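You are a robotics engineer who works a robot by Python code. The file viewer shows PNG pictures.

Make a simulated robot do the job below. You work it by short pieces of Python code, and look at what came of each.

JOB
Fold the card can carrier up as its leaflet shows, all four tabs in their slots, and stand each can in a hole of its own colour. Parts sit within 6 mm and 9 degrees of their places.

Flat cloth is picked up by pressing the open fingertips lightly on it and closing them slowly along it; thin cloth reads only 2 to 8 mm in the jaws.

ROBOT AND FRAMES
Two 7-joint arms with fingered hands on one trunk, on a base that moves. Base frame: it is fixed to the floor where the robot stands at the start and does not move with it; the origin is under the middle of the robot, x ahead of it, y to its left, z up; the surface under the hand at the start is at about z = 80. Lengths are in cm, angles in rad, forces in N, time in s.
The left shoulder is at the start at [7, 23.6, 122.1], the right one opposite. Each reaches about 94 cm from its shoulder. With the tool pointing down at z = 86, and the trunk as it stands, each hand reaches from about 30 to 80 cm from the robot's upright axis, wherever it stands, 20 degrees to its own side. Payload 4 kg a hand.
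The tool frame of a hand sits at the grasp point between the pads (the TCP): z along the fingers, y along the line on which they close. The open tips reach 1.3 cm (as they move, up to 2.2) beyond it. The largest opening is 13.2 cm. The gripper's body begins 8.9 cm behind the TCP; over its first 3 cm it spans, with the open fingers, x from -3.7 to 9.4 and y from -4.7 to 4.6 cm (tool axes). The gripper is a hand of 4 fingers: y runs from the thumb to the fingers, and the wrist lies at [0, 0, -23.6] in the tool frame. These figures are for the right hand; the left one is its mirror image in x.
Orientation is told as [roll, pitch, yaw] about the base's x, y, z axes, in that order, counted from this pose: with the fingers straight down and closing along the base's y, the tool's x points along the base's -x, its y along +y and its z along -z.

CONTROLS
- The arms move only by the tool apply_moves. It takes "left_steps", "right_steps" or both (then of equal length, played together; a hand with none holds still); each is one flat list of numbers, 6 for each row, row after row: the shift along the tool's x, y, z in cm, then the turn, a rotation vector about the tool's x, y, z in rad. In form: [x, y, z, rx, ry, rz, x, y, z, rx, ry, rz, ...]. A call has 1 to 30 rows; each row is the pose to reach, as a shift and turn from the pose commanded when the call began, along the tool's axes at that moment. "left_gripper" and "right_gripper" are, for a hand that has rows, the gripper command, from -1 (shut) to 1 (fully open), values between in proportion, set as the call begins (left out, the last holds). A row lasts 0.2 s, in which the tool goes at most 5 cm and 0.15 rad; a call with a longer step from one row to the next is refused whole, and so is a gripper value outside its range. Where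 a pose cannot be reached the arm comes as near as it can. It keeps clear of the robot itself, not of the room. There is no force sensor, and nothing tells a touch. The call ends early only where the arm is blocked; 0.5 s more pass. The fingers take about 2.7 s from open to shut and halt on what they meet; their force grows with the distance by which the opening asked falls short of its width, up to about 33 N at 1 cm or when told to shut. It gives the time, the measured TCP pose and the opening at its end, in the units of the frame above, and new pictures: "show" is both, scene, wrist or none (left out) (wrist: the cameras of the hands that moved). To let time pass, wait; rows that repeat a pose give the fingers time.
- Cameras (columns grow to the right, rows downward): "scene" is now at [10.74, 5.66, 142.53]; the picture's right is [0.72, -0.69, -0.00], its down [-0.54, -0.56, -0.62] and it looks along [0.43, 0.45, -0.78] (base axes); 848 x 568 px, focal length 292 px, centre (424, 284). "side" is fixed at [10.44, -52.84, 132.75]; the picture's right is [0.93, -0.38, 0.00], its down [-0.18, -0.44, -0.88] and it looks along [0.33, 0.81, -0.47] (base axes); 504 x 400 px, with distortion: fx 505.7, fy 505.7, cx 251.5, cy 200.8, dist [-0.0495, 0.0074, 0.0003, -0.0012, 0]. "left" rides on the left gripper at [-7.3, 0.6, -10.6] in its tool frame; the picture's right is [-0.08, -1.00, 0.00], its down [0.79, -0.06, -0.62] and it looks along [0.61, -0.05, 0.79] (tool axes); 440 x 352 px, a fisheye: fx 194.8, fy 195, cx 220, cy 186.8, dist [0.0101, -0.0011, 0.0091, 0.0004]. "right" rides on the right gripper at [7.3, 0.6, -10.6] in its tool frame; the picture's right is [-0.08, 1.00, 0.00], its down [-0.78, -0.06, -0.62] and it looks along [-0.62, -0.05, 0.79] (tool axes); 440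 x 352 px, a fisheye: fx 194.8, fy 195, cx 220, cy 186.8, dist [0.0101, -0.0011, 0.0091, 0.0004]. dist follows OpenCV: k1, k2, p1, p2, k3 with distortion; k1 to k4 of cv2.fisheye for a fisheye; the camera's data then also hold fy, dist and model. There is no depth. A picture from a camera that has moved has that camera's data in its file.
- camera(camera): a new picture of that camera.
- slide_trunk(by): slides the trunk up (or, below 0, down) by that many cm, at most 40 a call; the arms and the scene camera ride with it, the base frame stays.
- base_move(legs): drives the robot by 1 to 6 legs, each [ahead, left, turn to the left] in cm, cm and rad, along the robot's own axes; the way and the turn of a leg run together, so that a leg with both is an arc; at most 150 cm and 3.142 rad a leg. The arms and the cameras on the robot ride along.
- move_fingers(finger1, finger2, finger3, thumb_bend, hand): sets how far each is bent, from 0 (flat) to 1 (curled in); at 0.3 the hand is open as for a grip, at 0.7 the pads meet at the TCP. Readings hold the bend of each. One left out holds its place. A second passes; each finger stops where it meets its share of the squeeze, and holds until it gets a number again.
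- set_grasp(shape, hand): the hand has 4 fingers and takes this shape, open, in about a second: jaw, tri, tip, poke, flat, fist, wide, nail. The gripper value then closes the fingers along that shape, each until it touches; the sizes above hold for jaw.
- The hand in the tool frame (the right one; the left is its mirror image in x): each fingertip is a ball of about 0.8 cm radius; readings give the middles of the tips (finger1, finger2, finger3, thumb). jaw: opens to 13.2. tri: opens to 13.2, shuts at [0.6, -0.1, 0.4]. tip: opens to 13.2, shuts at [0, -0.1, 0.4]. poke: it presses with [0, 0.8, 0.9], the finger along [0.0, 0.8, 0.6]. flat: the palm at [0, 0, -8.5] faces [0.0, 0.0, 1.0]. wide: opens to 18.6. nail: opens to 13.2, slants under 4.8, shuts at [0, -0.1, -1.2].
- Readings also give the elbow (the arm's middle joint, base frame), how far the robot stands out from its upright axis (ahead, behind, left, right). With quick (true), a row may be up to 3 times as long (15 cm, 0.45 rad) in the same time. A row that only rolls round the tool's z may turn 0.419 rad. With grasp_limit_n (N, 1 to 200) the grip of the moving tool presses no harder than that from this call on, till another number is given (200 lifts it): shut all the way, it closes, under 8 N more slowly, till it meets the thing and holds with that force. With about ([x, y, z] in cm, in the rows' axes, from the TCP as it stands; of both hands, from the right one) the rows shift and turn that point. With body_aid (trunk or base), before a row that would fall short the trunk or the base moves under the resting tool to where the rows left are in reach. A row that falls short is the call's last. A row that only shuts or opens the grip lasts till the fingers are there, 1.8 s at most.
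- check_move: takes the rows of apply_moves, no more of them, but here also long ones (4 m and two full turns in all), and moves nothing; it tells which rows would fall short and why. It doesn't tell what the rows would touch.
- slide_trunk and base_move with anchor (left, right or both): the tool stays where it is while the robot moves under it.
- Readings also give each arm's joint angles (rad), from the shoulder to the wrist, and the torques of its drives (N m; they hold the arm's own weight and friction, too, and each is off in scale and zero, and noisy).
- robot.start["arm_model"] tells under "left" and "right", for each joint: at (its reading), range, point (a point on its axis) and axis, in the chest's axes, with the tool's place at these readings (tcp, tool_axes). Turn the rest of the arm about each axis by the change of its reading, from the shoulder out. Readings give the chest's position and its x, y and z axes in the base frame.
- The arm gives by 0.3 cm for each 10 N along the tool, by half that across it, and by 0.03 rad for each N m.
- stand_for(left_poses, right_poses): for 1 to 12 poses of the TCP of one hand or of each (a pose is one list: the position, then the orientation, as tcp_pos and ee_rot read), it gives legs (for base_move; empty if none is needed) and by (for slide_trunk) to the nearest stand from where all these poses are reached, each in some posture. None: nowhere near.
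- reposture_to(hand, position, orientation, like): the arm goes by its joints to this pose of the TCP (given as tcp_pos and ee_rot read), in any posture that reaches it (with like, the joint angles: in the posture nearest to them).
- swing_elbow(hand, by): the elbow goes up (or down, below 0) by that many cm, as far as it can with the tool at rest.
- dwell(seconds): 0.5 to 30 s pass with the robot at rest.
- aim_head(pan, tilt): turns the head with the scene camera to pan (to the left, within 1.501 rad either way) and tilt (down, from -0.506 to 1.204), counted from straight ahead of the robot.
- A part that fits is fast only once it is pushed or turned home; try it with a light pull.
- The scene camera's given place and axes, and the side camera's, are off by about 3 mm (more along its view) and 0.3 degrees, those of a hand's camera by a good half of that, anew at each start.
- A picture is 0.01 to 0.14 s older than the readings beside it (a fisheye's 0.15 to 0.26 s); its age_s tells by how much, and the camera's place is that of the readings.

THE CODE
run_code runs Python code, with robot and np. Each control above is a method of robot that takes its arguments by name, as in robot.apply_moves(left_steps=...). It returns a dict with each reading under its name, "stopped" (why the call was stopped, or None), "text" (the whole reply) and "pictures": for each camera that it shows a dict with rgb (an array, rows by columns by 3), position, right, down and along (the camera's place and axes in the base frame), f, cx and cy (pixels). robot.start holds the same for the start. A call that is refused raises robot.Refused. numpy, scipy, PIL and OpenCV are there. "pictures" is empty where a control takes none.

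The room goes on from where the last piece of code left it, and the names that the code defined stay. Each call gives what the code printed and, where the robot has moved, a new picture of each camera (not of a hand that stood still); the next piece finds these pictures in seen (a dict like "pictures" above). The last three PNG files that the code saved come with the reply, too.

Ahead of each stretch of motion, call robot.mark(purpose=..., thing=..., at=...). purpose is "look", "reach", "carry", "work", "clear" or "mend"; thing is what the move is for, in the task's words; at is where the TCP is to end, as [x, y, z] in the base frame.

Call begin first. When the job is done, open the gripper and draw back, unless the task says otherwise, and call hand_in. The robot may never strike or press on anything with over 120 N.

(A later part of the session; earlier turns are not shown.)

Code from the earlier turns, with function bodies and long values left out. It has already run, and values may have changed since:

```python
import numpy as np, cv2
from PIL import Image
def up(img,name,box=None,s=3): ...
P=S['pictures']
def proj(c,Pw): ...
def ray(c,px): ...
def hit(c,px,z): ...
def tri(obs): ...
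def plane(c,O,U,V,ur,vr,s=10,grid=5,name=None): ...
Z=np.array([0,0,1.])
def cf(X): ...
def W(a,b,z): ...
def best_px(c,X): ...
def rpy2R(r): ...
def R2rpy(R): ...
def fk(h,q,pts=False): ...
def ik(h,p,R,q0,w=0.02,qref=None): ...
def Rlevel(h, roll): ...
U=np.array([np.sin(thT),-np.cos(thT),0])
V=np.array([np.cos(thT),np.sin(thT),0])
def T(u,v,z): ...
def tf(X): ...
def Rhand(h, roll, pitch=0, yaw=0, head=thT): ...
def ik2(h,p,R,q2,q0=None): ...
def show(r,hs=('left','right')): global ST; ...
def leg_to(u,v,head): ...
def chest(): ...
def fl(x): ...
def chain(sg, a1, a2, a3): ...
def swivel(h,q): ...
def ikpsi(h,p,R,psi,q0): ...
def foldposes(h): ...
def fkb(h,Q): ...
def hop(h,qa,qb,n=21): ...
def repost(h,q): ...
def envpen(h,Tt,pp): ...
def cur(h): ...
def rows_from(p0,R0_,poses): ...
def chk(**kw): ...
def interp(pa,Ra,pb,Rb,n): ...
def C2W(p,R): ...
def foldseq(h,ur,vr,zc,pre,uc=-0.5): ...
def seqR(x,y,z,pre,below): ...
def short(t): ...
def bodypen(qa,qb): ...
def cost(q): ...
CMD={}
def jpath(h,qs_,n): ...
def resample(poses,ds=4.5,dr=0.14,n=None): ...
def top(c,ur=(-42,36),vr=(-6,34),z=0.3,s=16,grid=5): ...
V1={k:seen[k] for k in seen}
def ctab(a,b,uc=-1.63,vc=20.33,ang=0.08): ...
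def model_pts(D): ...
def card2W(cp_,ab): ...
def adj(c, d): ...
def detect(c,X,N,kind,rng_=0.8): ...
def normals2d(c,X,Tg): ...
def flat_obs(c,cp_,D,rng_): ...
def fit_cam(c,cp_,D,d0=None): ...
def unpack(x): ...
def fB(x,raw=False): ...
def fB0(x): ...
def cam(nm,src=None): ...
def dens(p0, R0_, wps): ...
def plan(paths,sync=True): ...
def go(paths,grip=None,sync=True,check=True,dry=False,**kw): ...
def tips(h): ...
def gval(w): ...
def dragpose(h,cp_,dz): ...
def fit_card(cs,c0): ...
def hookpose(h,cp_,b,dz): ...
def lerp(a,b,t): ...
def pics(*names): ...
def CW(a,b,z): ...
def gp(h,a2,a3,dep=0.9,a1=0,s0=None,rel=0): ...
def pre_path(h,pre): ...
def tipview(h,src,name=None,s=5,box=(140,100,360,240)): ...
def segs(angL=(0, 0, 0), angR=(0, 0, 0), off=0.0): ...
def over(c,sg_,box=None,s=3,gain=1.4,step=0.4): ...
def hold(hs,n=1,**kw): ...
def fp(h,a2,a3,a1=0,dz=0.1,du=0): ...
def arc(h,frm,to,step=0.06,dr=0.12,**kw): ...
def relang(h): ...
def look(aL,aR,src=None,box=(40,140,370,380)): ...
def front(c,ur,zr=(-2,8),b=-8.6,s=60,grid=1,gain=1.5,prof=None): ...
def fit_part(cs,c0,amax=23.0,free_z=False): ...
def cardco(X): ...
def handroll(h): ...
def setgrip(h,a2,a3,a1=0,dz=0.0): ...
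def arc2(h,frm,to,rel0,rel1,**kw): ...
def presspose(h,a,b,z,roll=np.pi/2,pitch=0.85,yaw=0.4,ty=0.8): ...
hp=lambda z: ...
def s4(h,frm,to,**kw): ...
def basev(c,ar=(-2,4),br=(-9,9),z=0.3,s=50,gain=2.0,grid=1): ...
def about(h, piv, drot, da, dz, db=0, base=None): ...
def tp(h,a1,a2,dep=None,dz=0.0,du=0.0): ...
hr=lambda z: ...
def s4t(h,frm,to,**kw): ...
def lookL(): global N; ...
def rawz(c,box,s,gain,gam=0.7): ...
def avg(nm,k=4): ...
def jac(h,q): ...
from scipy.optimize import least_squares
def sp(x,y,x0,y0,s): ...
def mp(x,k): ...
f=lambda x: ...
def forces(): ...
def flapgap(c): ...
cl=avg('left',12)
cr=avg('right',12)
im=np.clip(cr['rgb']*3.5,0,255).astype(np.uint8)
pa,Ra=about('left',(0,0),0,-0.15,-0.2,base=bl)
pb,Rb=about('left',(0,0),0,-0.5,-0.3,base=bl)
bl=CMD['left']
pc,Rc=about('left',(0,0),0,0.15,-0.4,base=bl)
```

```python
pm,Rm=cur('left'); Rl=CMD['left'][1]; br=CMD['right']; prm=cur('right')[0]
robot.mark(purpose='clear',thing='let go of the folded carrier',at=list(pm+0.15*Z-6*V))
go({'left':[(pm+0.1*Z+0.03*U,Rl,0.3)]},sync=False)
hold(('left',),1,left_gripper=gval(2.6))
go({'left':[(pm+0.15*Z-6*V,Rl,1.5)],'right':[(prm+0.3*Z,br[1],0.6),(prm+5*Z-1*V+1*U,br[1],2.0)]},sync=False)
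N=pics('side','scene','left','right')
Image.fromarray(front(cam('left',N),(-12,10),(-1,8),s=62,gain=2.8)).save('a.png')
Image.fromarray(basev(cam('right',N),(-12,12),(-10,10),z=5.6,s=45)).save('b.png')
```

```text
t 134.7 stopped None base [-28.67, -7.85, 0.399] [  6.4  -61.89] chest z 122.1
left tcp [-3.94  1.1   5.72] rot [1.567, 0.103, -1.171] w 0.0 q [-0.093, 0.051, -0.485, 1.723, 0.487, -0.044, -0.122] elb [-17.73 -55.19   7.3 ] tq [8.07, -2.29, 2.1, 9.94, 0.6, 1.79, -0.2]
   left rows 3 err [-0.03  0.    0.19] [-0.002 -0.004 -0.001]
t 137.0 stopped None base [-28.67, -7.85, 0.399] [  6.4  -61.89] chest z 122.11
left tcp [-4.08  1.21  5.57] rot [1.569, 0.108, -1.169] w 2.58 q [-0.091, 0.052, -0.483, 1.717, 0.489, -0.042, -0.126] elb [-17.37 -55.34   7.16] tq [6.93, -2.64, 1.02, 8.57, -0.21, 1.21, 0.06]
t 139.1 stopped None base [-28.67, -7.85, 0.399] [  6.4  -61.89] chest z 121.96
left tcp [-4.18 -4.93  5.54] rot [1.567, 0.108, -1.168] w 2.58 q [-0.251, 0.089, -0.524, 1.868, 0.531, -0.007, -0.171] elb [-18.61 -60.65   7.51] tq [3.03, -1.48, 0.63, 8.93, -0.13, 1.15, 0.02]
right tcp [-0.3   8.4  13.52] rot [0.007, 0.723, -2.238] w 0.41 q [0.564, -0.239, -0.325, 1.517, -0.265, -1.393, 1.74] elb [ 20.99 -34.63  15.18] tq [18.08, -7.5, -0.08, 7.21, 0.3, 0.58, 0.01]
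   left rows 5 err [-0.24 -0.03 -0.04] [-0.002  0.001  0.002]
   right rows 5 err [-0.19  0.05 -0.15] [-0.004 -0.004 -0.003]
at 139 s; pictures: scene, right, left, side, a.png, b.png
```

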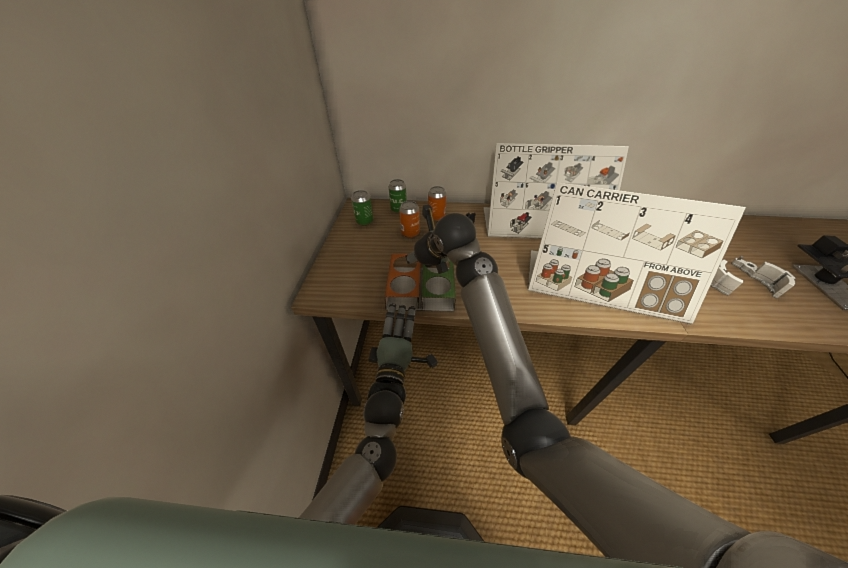

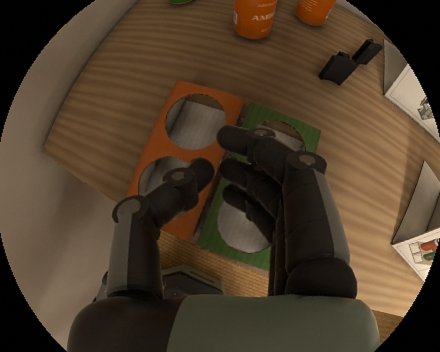

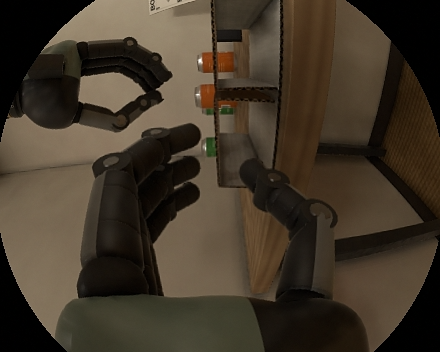

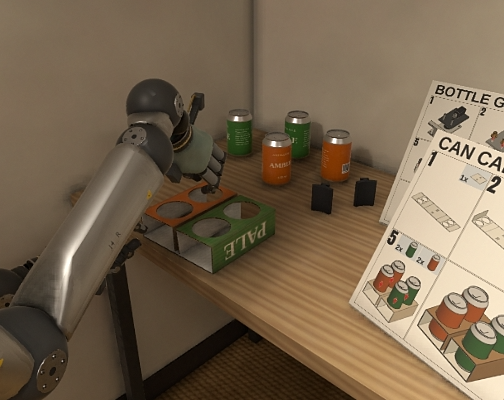

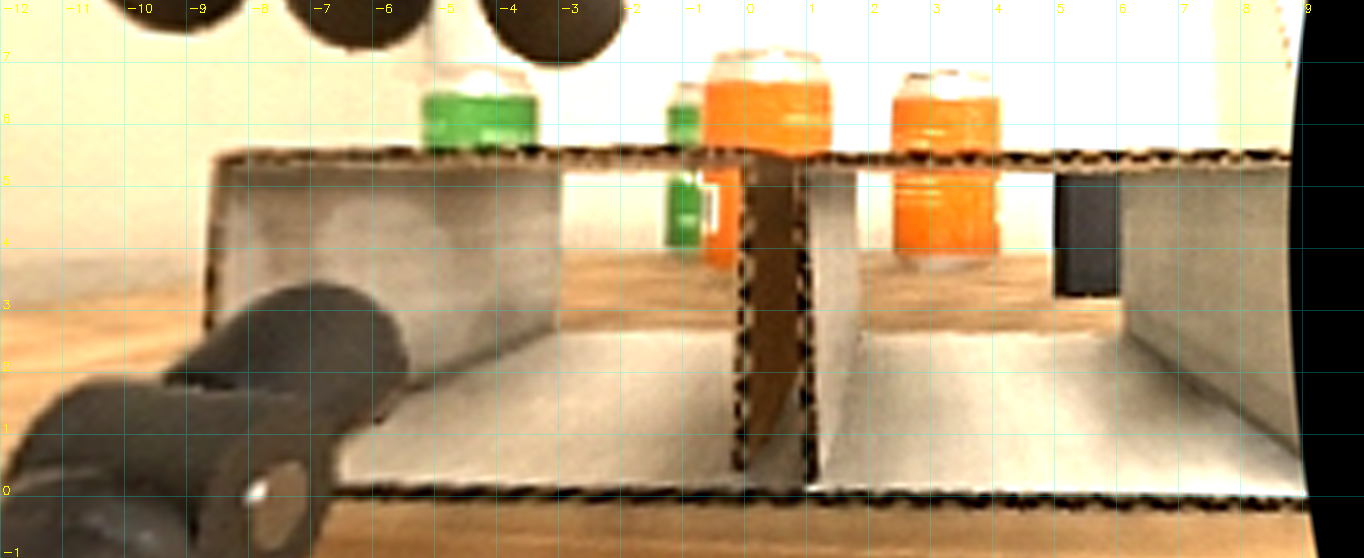

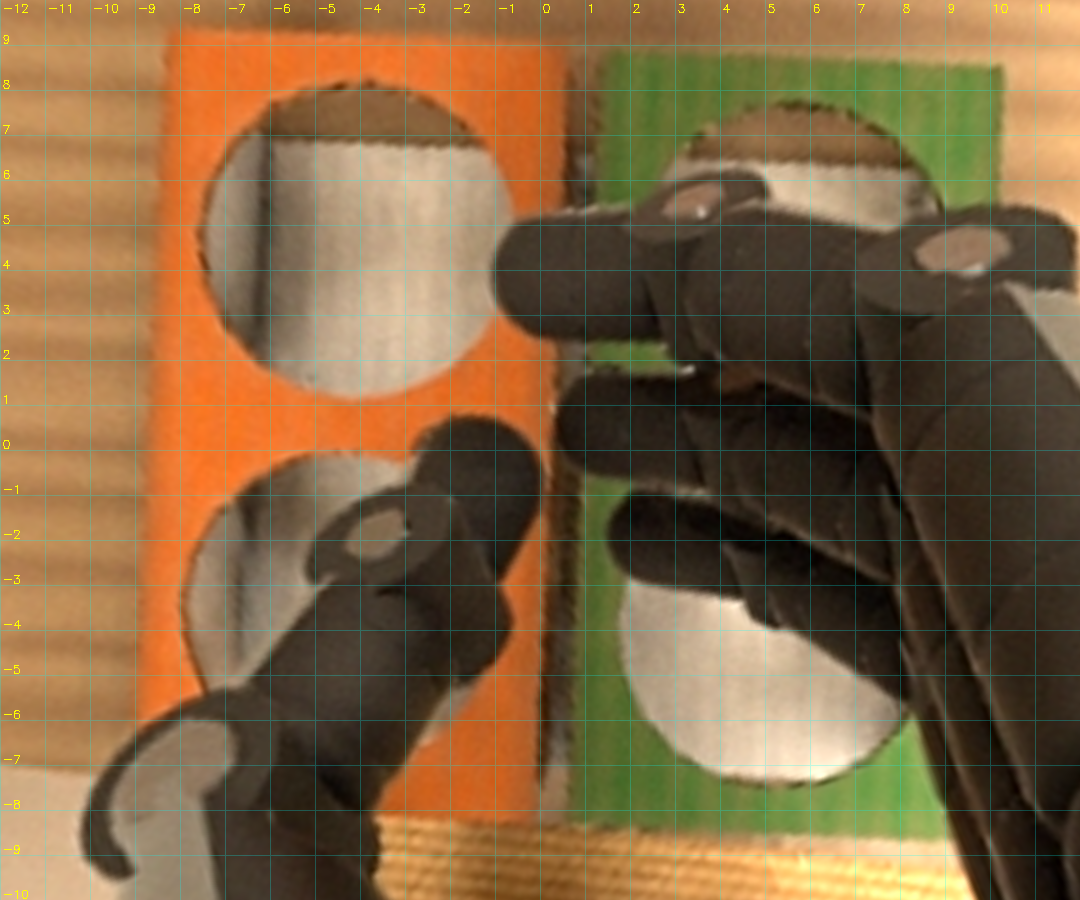

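```python
cl=avg('left',16); cr=avg('right',8); cs=avg('side',12)
Image.fromarray(front(cl,(-2.5,3.5),(-0.7,6.3),s=150,gain=3.5,grid=100)).save('a.png')
im=np.clip(cl['rgb']*4,0,255).astype(np.uint8)
Image.fromarray(cv2.resize(im[65:125,205:295],None,fx=15,fy=15,interpolation=cv2.INTER_CUBIC)).save('b.png')
im=np.clip(cs['rgb']*2.0,0,255).astype(np.uint8)
Image.fromarray(cv2.resize(im[170:290,130:290],None,fx=8,fy=8,interpolation=cv2.INTER_CUBIC)).save('c.png')
print(cardco(np.asarray(cl['position'])))
```

```text
[  1.76718057 -25.41652875   5.08      ]
at 139 s; pictures: a.png, b.png, c.png
```

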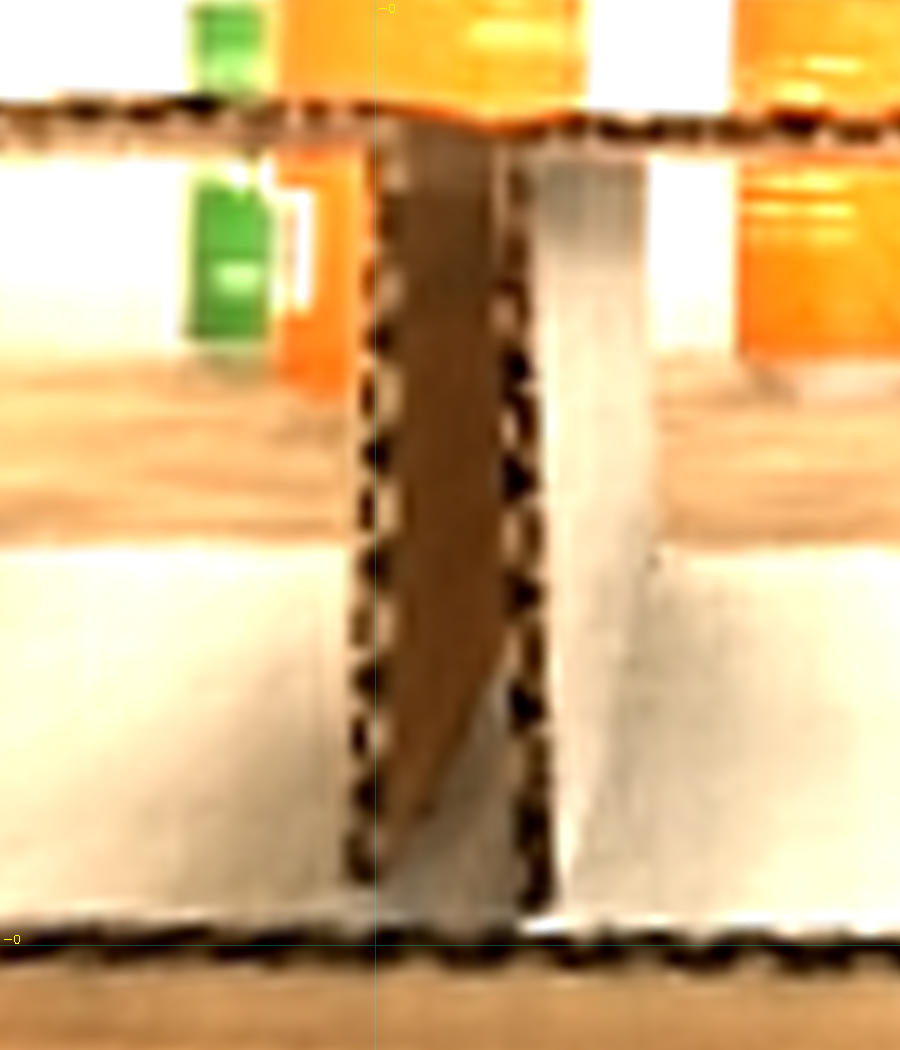

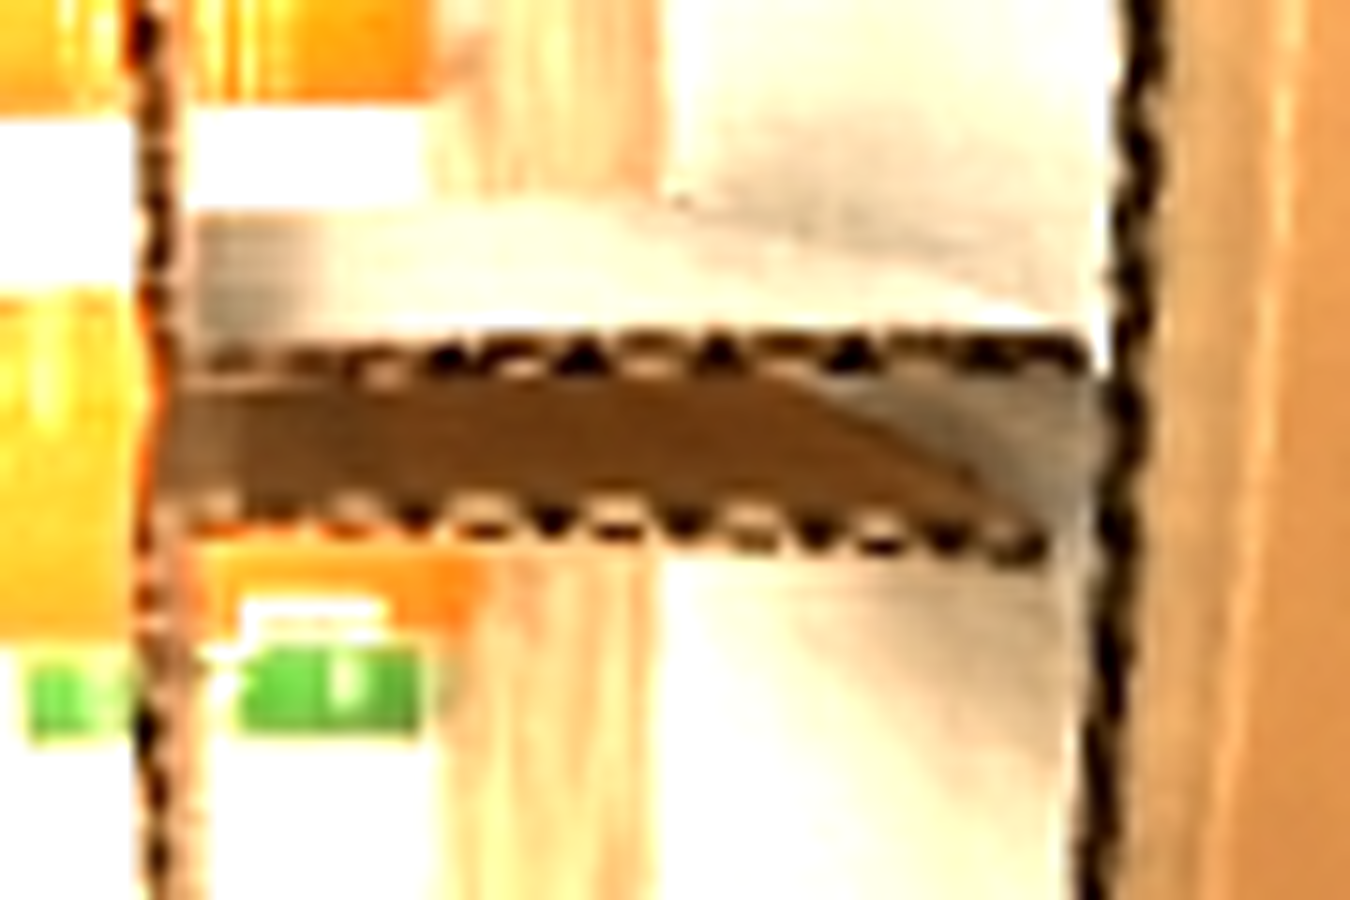

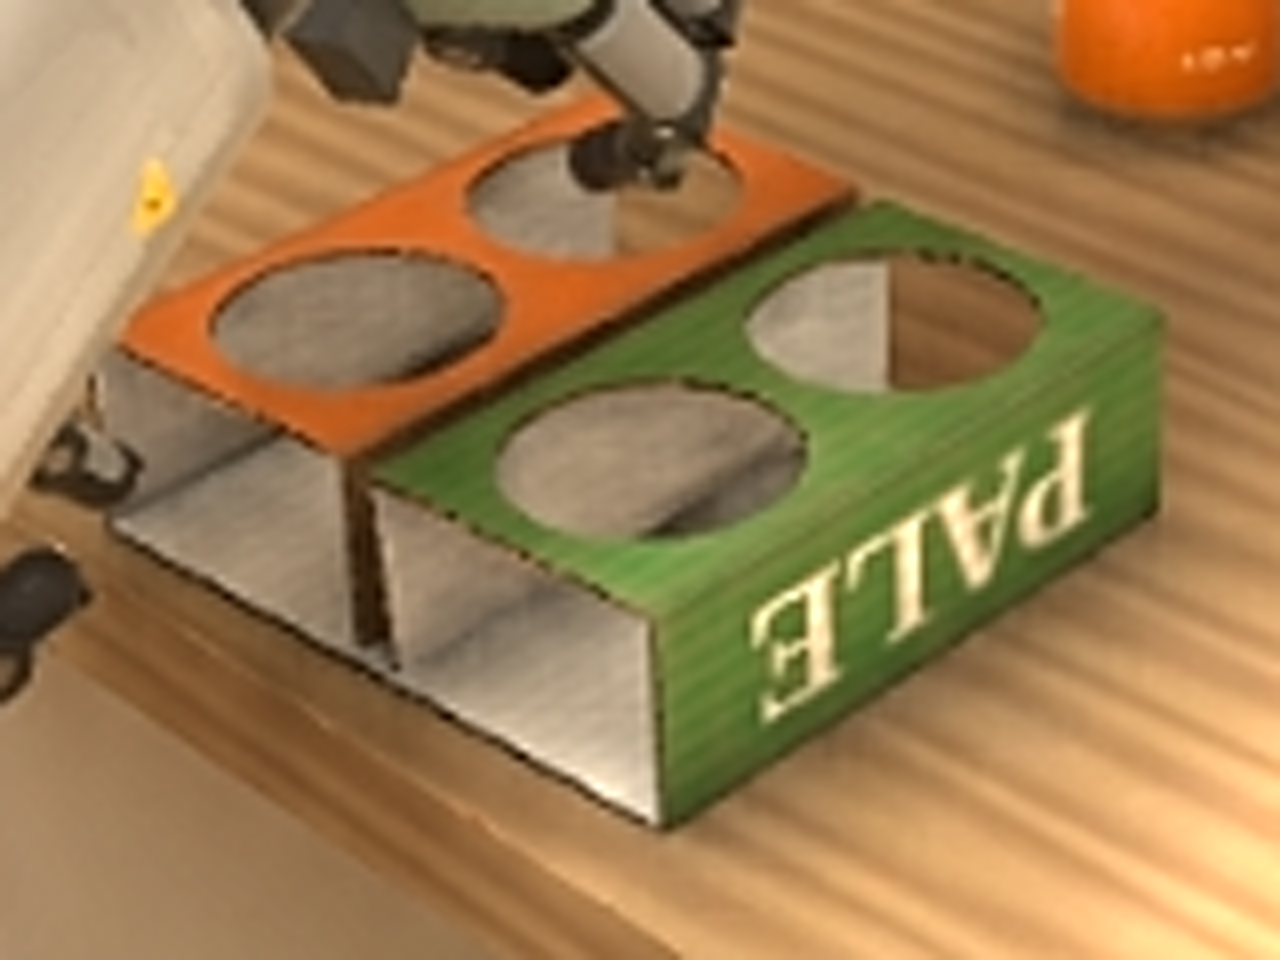

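```python
def bv(a,b,z=5.6): return CW(a,b,z)
obs=[(cs,sp(372,470,130,170,8),('R','i',-1)),(cs,sp(655,615,130,170,8),('R','o',-1)),(cs,sp(1166,313,130,170,8),('R','o',1)),(cs,sp(880,200,130,170,8),('R','i',1)),
 (cs,sp(664,833,130,170,8),('R','b',-1)),(cs,sp(1160,513,130,170,8),('R','b',1)),(cs,sp(108,520,130,170,8),('L','b',-1)),
 (cs,sp(858,187,130,170,8),('L','i',1)),(cs,sp(345,458,130,170,8),('L','i',-1)),(cs,sp(118,342,130,170,8),('L','o',-1))]
crn=cam('right',N)
for (a_,b_),k in (((1.35,8.85),('R','i',1)),((10.27,8.55),('R','o',1)),((0.65,-8.3),('R','i',-1)),((-8.3,9.35),('L','o',1)),((0.6,9.05),('L','i',1)),((-0.05,-8.25),('L','i',-1))):
    obs.append((crn,proj(crn,bv(a_,b_)),k))
ff=lambda x:np.r_[np.concatenate([proj(c_,mp(x,k))-px for c_,px,k in obs]),(x[7]-9.45)*3,(x[6]-.6)*3,(x[4]+0.08)*8]
sol=least_squares(ff,[-1.5,9.3,.08,.4,-.1,5.6,.5,9.5]); print(np.round(sol.x,3),np.round(sol.fun,1))
card=np.array([sol.x[0],sol.x[1],0.28,sol.x[3-1]])
print(card,cardco(tips('right')),cardco(cur('right')[0]))
Image.fromarray(basev(crn,(-12,12),(-10,10),z=5.6,s=45)).save('b.png')
Image.fromarray(front(cl,(-12,10),(-1,8),s=62,gain=2.8)).save('a.png')
```

```text
[-1.224  9.92   0.073  0.42  -0.087  5.59   0.625  9.493] [-0.7  0.4 -0.3  0.2 -0.9 -0.4 -0.1 -0.2  0.2  0.2 -0.4 -0.3 -0.5  1.2
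 -0.1  0.3 -0.2  0.5 -3.4 -0.9  0.8 -0.8  0.1 -0.5  0.8 -0.7  0.9 -0.
  0.5  0.4  0.4 -0.7  0.1  0.1 -0.1]
[-1.22424147  9.91976198  0.28        0.07261244] [[ 0.78310797  0.64512458 14.71      ]
 [ 1.44153047 -0.91675883 13.13      ]
 [ 2.39281622 -2.44981311 11.57      ]
 [-0.29172227 -1.8635085  13.26      ]] [ 0.81154931 -1.58280968 13.52      ]
at 139 s; pictures: b.png, a.png
```

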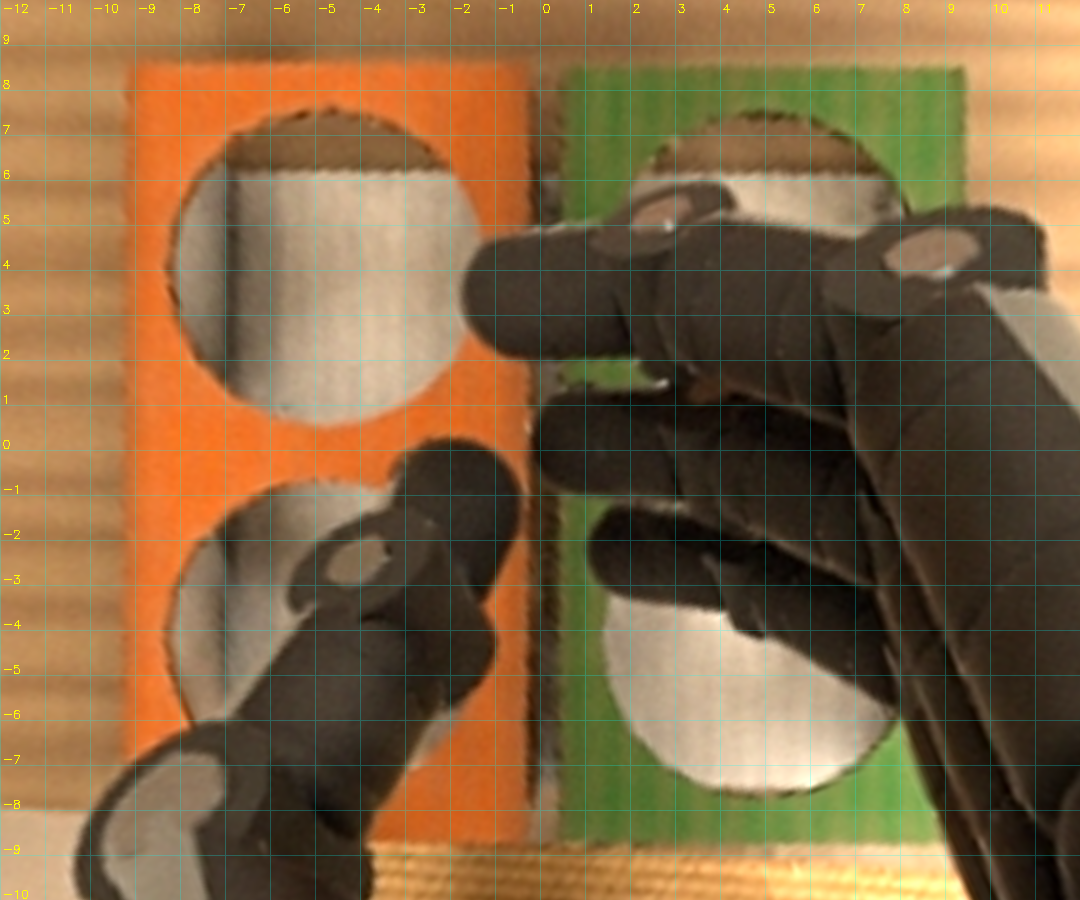

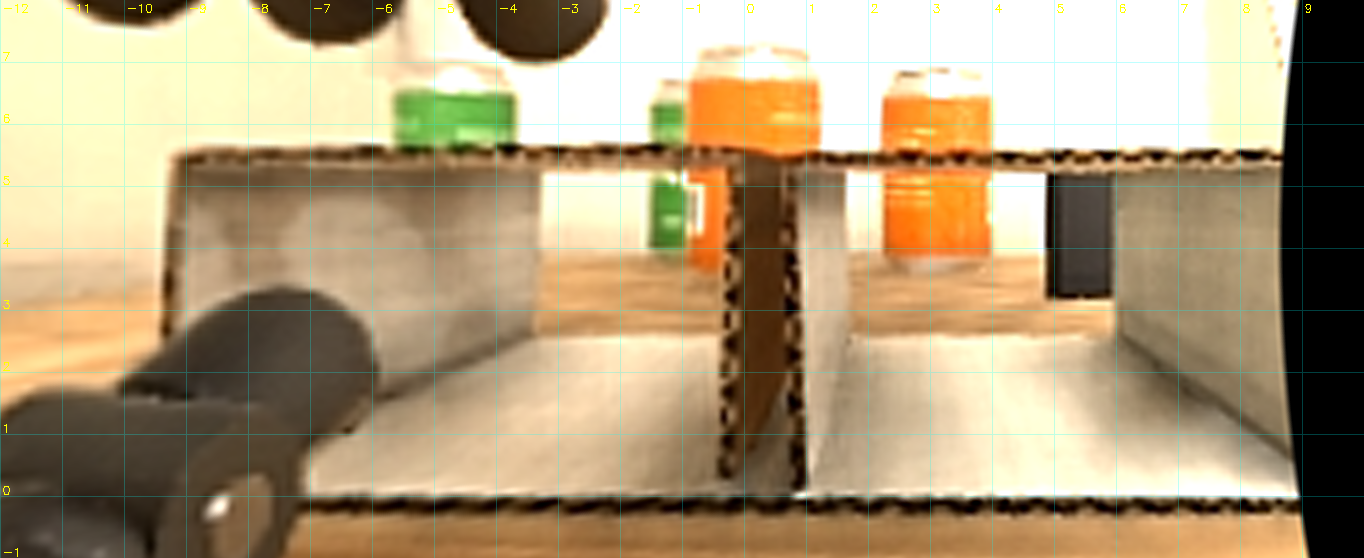

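```python
prm,Rr=cur('right'); Rr=CMD['right'][1]; t3=tips('right')[2]
tgt=prm+(CW(-1.6,0,6.8)-t3); Av=CW(1,0,0)-CW(0,0,0)
robot.mark(purpose='work',thing='press the orange tabs home',at=list(tgt-0.2*Z))
go({'right':[(tgt+1.2*Z,Rr,2.0),(tgt,Rr,0.6),(tgt-0.95*Z-0.15*Av,Rr,0.25)]})
cl=avg('left',10)
Image.fromarray(np.hstack([front(cl,(-10.5,-8),(-0.7,7.3),s=130,gain=2.8,grid=1),front(cl,(-3,3.5),(-0.7,7.3),s=130,gain=3.3,grid=1)])).save('a.png'); forces()
```

```text
t 141.4 stopped None base [-28.67, -7.86, 0.399] [  6.41 -61.89] chest z 122.06
right tcp [-4.24 10.49  8.7 ] rot [0.017, 0.731, -2.229] w 0.47 q [0.634, -0.218, -0.456, 1.279, -0.199, -1.196, 1.81] elb [ 21.23 -32.91  16.61] tq [8.63, -7.47, -1.37, 1.06, -0.68, -1.1, 0.14]
   right rows 9 err [ 0.37 -0.05  0.9 ] [ 0.007 -0.006 -0.001]
left F [-5.  -5.6  1.1] tips [[-1.48, -14.43, 7.29], [-3.77, -14.1, 7.52], [-5.99, -14.04, 7.87], [-4.23, -14.24, 3.3]]
right F [-2.7  2.1 -6.4] tips [[-3.01, 3.0, 9.92], [-2.35, 1.46, 8.32], [-1.38, -0.06, 6.74], [-4.08, 0.51, 8.43]]
at 141 s; pictures: scene, right, side, a.png
```

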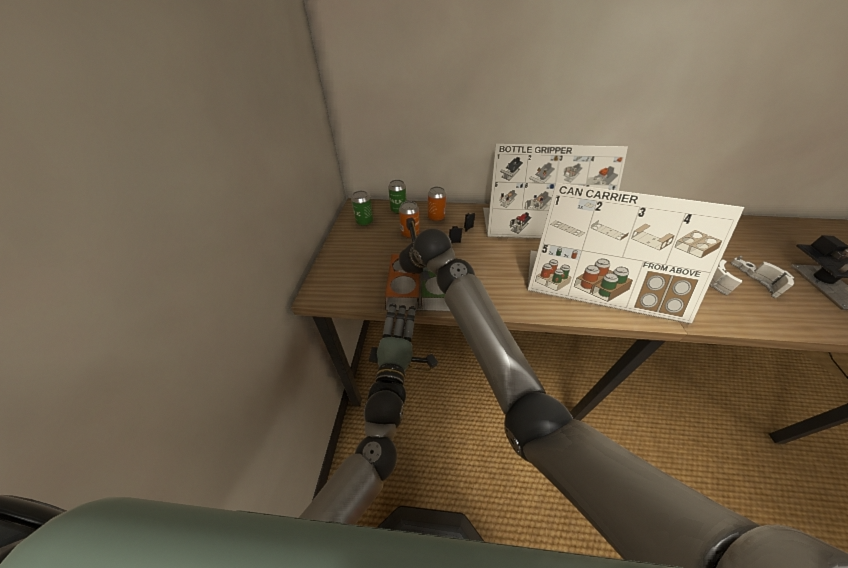

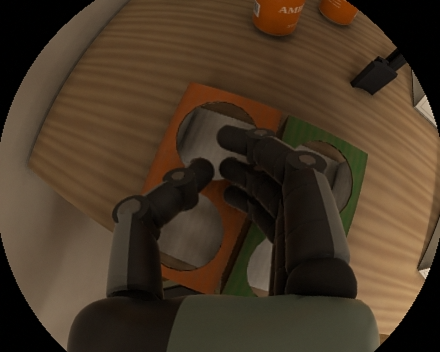

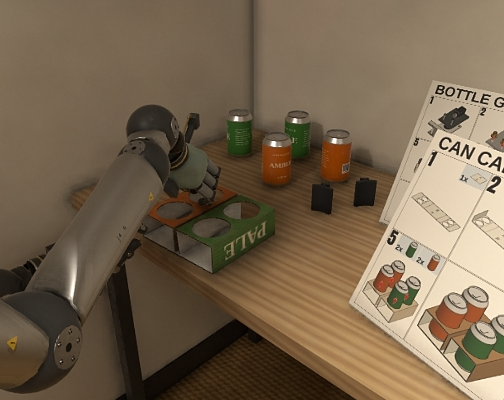

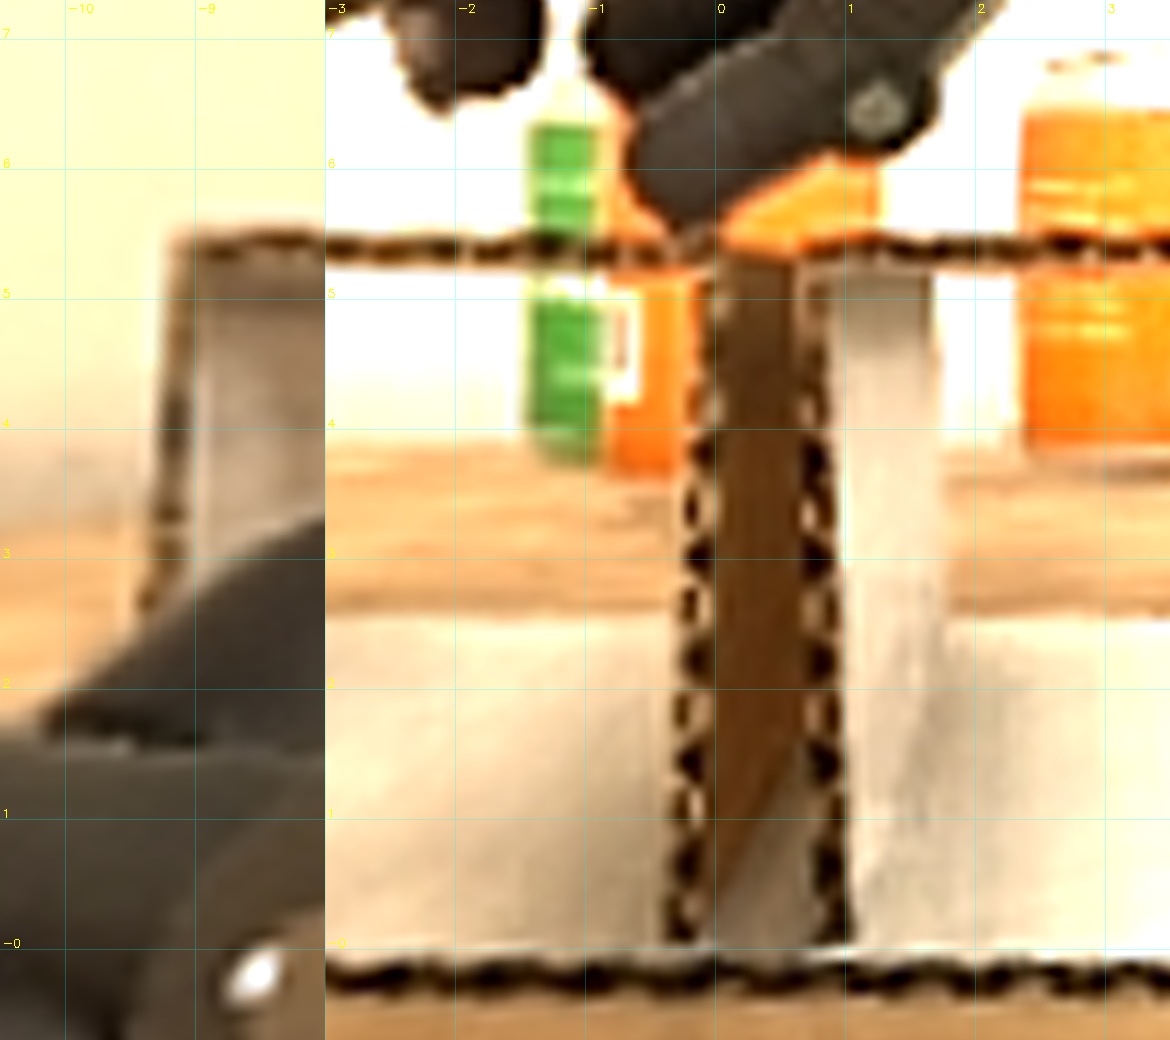

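```python
br=CMD['right']
go({'right':[(br[0]-0.5*Z,br[1],0.25)]},sync=False); forces()
robot.mark(purpose='clear',thing='lift off the carrier',at=list(br[0]+3*Z))
go({'right':[(br[0]+1.0*Z,br[1],0.75),(br[0]+3*Z,br[1],2)]},sync=False)
cl=avg('left',10)
Image.fromarray(np.hstack([front(cl,(-10.5,-8),(-0.7,7.3),s=130,gain=2.8,grid=1),front(cl,(-3,3.5),(-0.7,7.3),s=130,gain=3.3,grid=1)])).save('a.png')
```

```text
t 142.3 stopped None base [-28.67, -7.86, 0.399] [  6.41 -61.89] chest z 122.05
right tcp [-4.25 10.59  8.53] rot [0.018, 0.735, -2.233] w 0.44 q [0.634, -0.216, -0.456, 1.272, -0.195, -1.187, 1.808] elb [ 21.23 -32.91  16.61] tq [5.44, -7.59, -2.38, -1.89, -1.2, -1.24, 0.22]
   right rows 2 err [0.36 0.05 1.23] [ 0.011 -0.005 -0.006]
left F [-4.9 -5.4  1. ] tips [[-1.35, -14.4, 7.43], [-3.65, -14.08, 7.65], [-5.87, -14.01, 8.01], [-4.11, -14.19, 3.43]]
right F [ -5.1   7.  -13.2] tips [[-3.0, 3.1, 9.76], [-2.35, 1.56, 8.15], [-1.51, -0.09, 6.72], [-4.08, 0.61, 8.26]]
t 143.5 stopped None base [-28.67, -7.84, 0.399] [  6.39 -61.89] chest z 122.09
right tcp [-4.41 10.36 10.89] rot [0.004, 0.726, -2.24] w 0.4 q [0.641, -0.241, -0.419, 1.319, -0.211, -1.257, 1.798] elb [ 20.29 -33.    16.8 ] tq [18.24, -8.04, 0.37, 7.71, 0.27, 0.65, 0.04]
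   right rows 3 err [ 0.2  -0.18  0.09] [-0.002 -0.    -0.003]
at 144 s; pictures: scene, right, side, a.png
```

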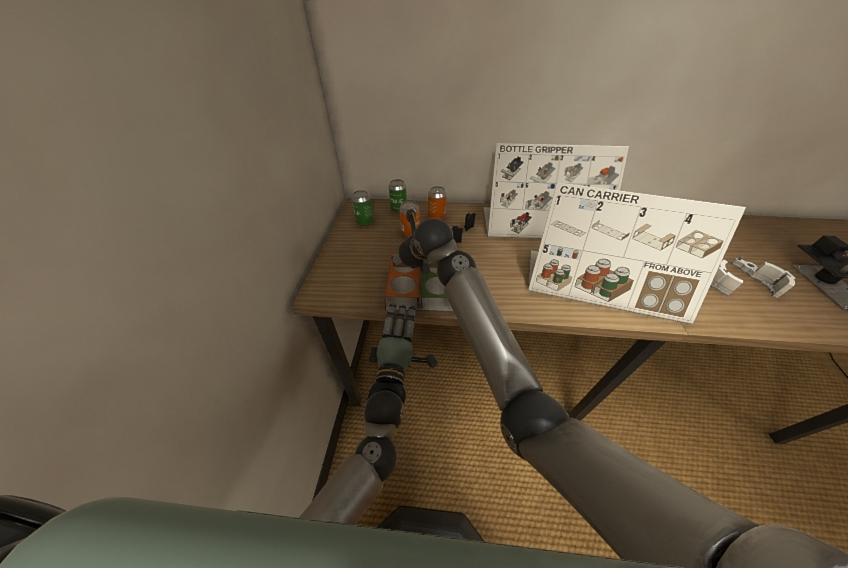

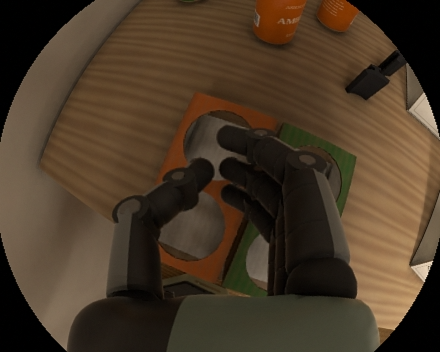

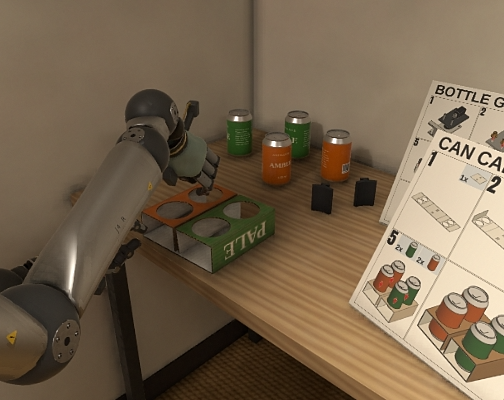

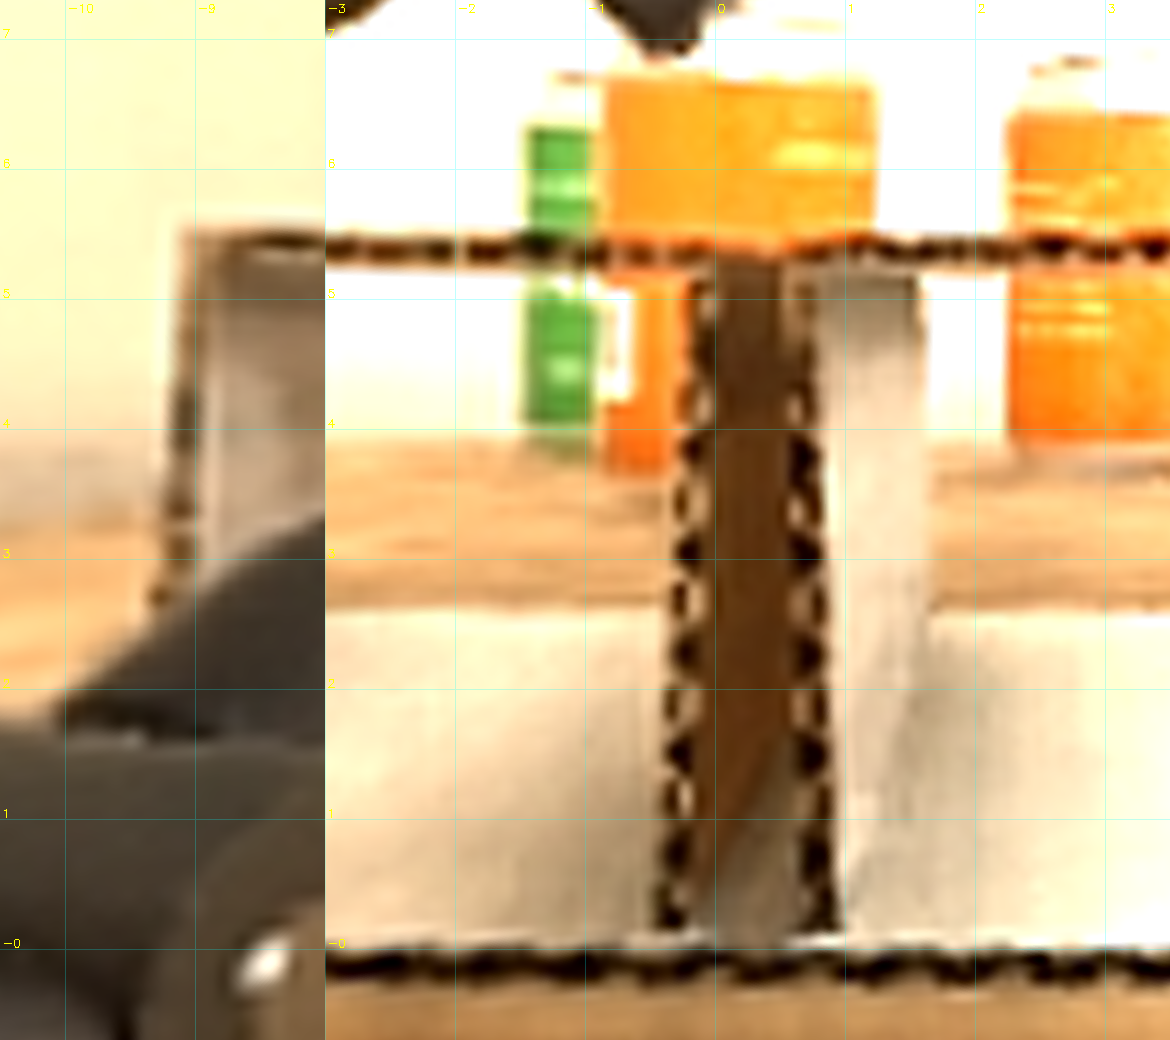

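```python
cs=avg('side',8); csc=avg('scene',8); cr=avg('right',6)
cans={'O1':[-7.1,35.7],'O2':[1.5,47.],'G1':[-24,41.],'G2':[-13.5,49.5]}
def canview(c,uv,s=24,w=6,gain=2.0,zr=(-3,15),R_=3.3,H_=11.5,draw=True):
    C=T(uv[0],uv[1],0); d=C-np.asarray(c['position']); d[2]=0; d/=np.linalg.norm(d); e=np.array([d[1],-d[0],0])
    c2=dict(c); c2['rgb']=np.clip(np.asarray(c['rgb']).astype(float)*gain,0,255)
    im=plane(c2,C,e,Z,(-w,w),zr,s,0); pos=np.asarray(c['position'])
    if draw:
        for r_,z_ in ((R_,0.8),(R_,H_-1.4),(2.7,H_)):
            for t in np.linspace(0,2*np.pi,37):
                X=C+r_*(np.cos(t)*e+np.sin(t)*d)+z_*Z; k=((C-pos)@d)/((X-pos)@d); Y=pos+(X-pos)*k-C
                cv2.circle(im,(int(round((Y@e+w)*s)),int(round((zr[1]-Y[2])*s))),1,(0,255,255),-1)
    return im
Image.fromarray(np.vstack([np.hstack([canview(c_,cans[k]) for k in cans]) for c_ in (cs,csc,P['scene'])])).save('a.png')
Image.fromarray(np.vstack([np.hstack([canview(c_,cans[k]) for k in cans]) for c_ in (V1['left'],V1['right'],P['right'])])).save('b.png')
```

```text
at 144 s; pictures: a.png, b.png
```

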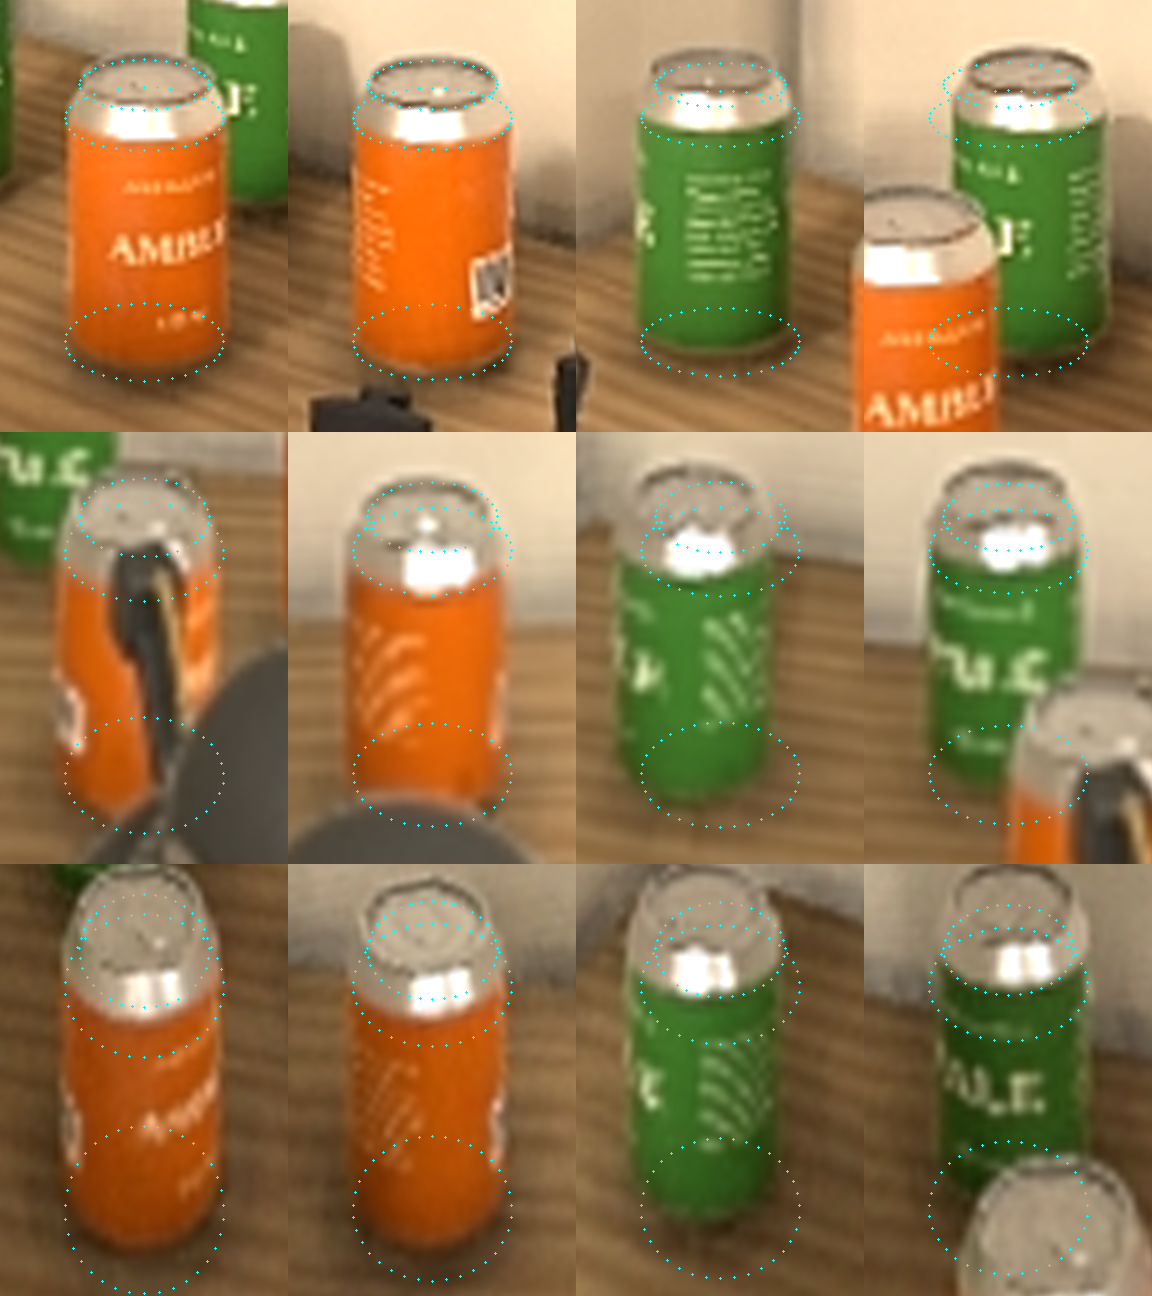

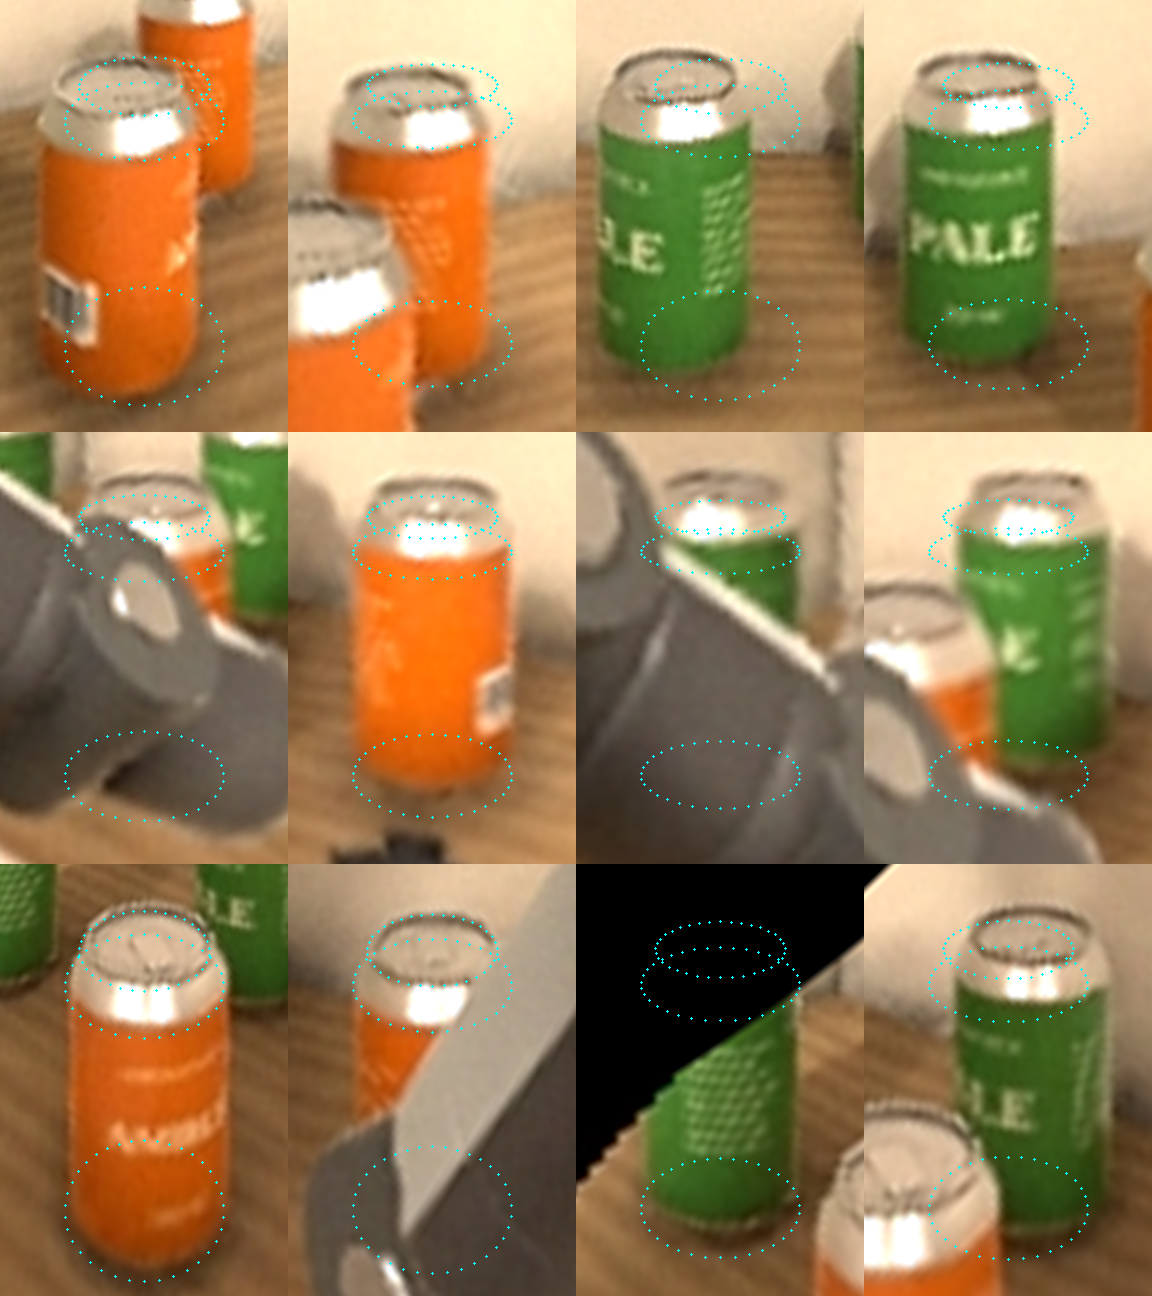

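```python
views=[cs,csc,P['scene'],V1['left'],V1['right'],P['right']]
offs={'O1':[.2,-.29,-.08,-1.04,.33,.23],'O2':[.12,-.29,-.17,-.92,.17,None],'G1':[-.23,-1.06,-.7,-1.9,None,.1],'G2':[1.0,-.19,.25,-1.23,1.06,1.04]}
wts=[1,1,.7,.5,.8,.8]
for k in cans:
    A=[];B=[]
    for c_,o,w_ in zip(views,offs[k],wts):
        if o is None: continue
        d=np.array(cans[k])-tf(np.asarray(c_['position']))[:2]; d/=np.linalg.norm(d); A.append(np.array([d[1],-d[0]])*w_); B.append(o*w_)
    x=np.linalg.lstsq(np.array(A),np.array(B),rcond=None)[0]; cans[k]=np.array(cans[k])+x; print(k,np.round(cans[k],2),np.round(np.array(A)@x-B,2))
Image.fromarray(np.vstack([np.hstack([canview(c_,cans[k]) for k in cans]) for c_ in (cs,csc,P['right'])])).save('a.png')
Image.fromarray(np.hstack([canview(cs,cans['O1'],s=60,w=5,zr=(-2,14),draw=False),canview(cr,cans['O1'],s=60,w=5,zr=(-2,14),draw=False)])).save('b.png')
```

```text
O1 [-7.58 36.62] [ 0.04 -0.05 -0.09  0.13 -0.02  0.06]
O2 [ 1.13 47.89] [ 0.08 -0.04 -0.06  0.1  -0.04]
G1 [-25.66  42.38] [ 0.06 -0.09 -0.07  0.17  0.01]
G2 [-14.19  51.98] [ 0.04 -0.02 -0.09  0.09  0.01 -0.01]
at 144 s; pictures: a.png, b.png
```

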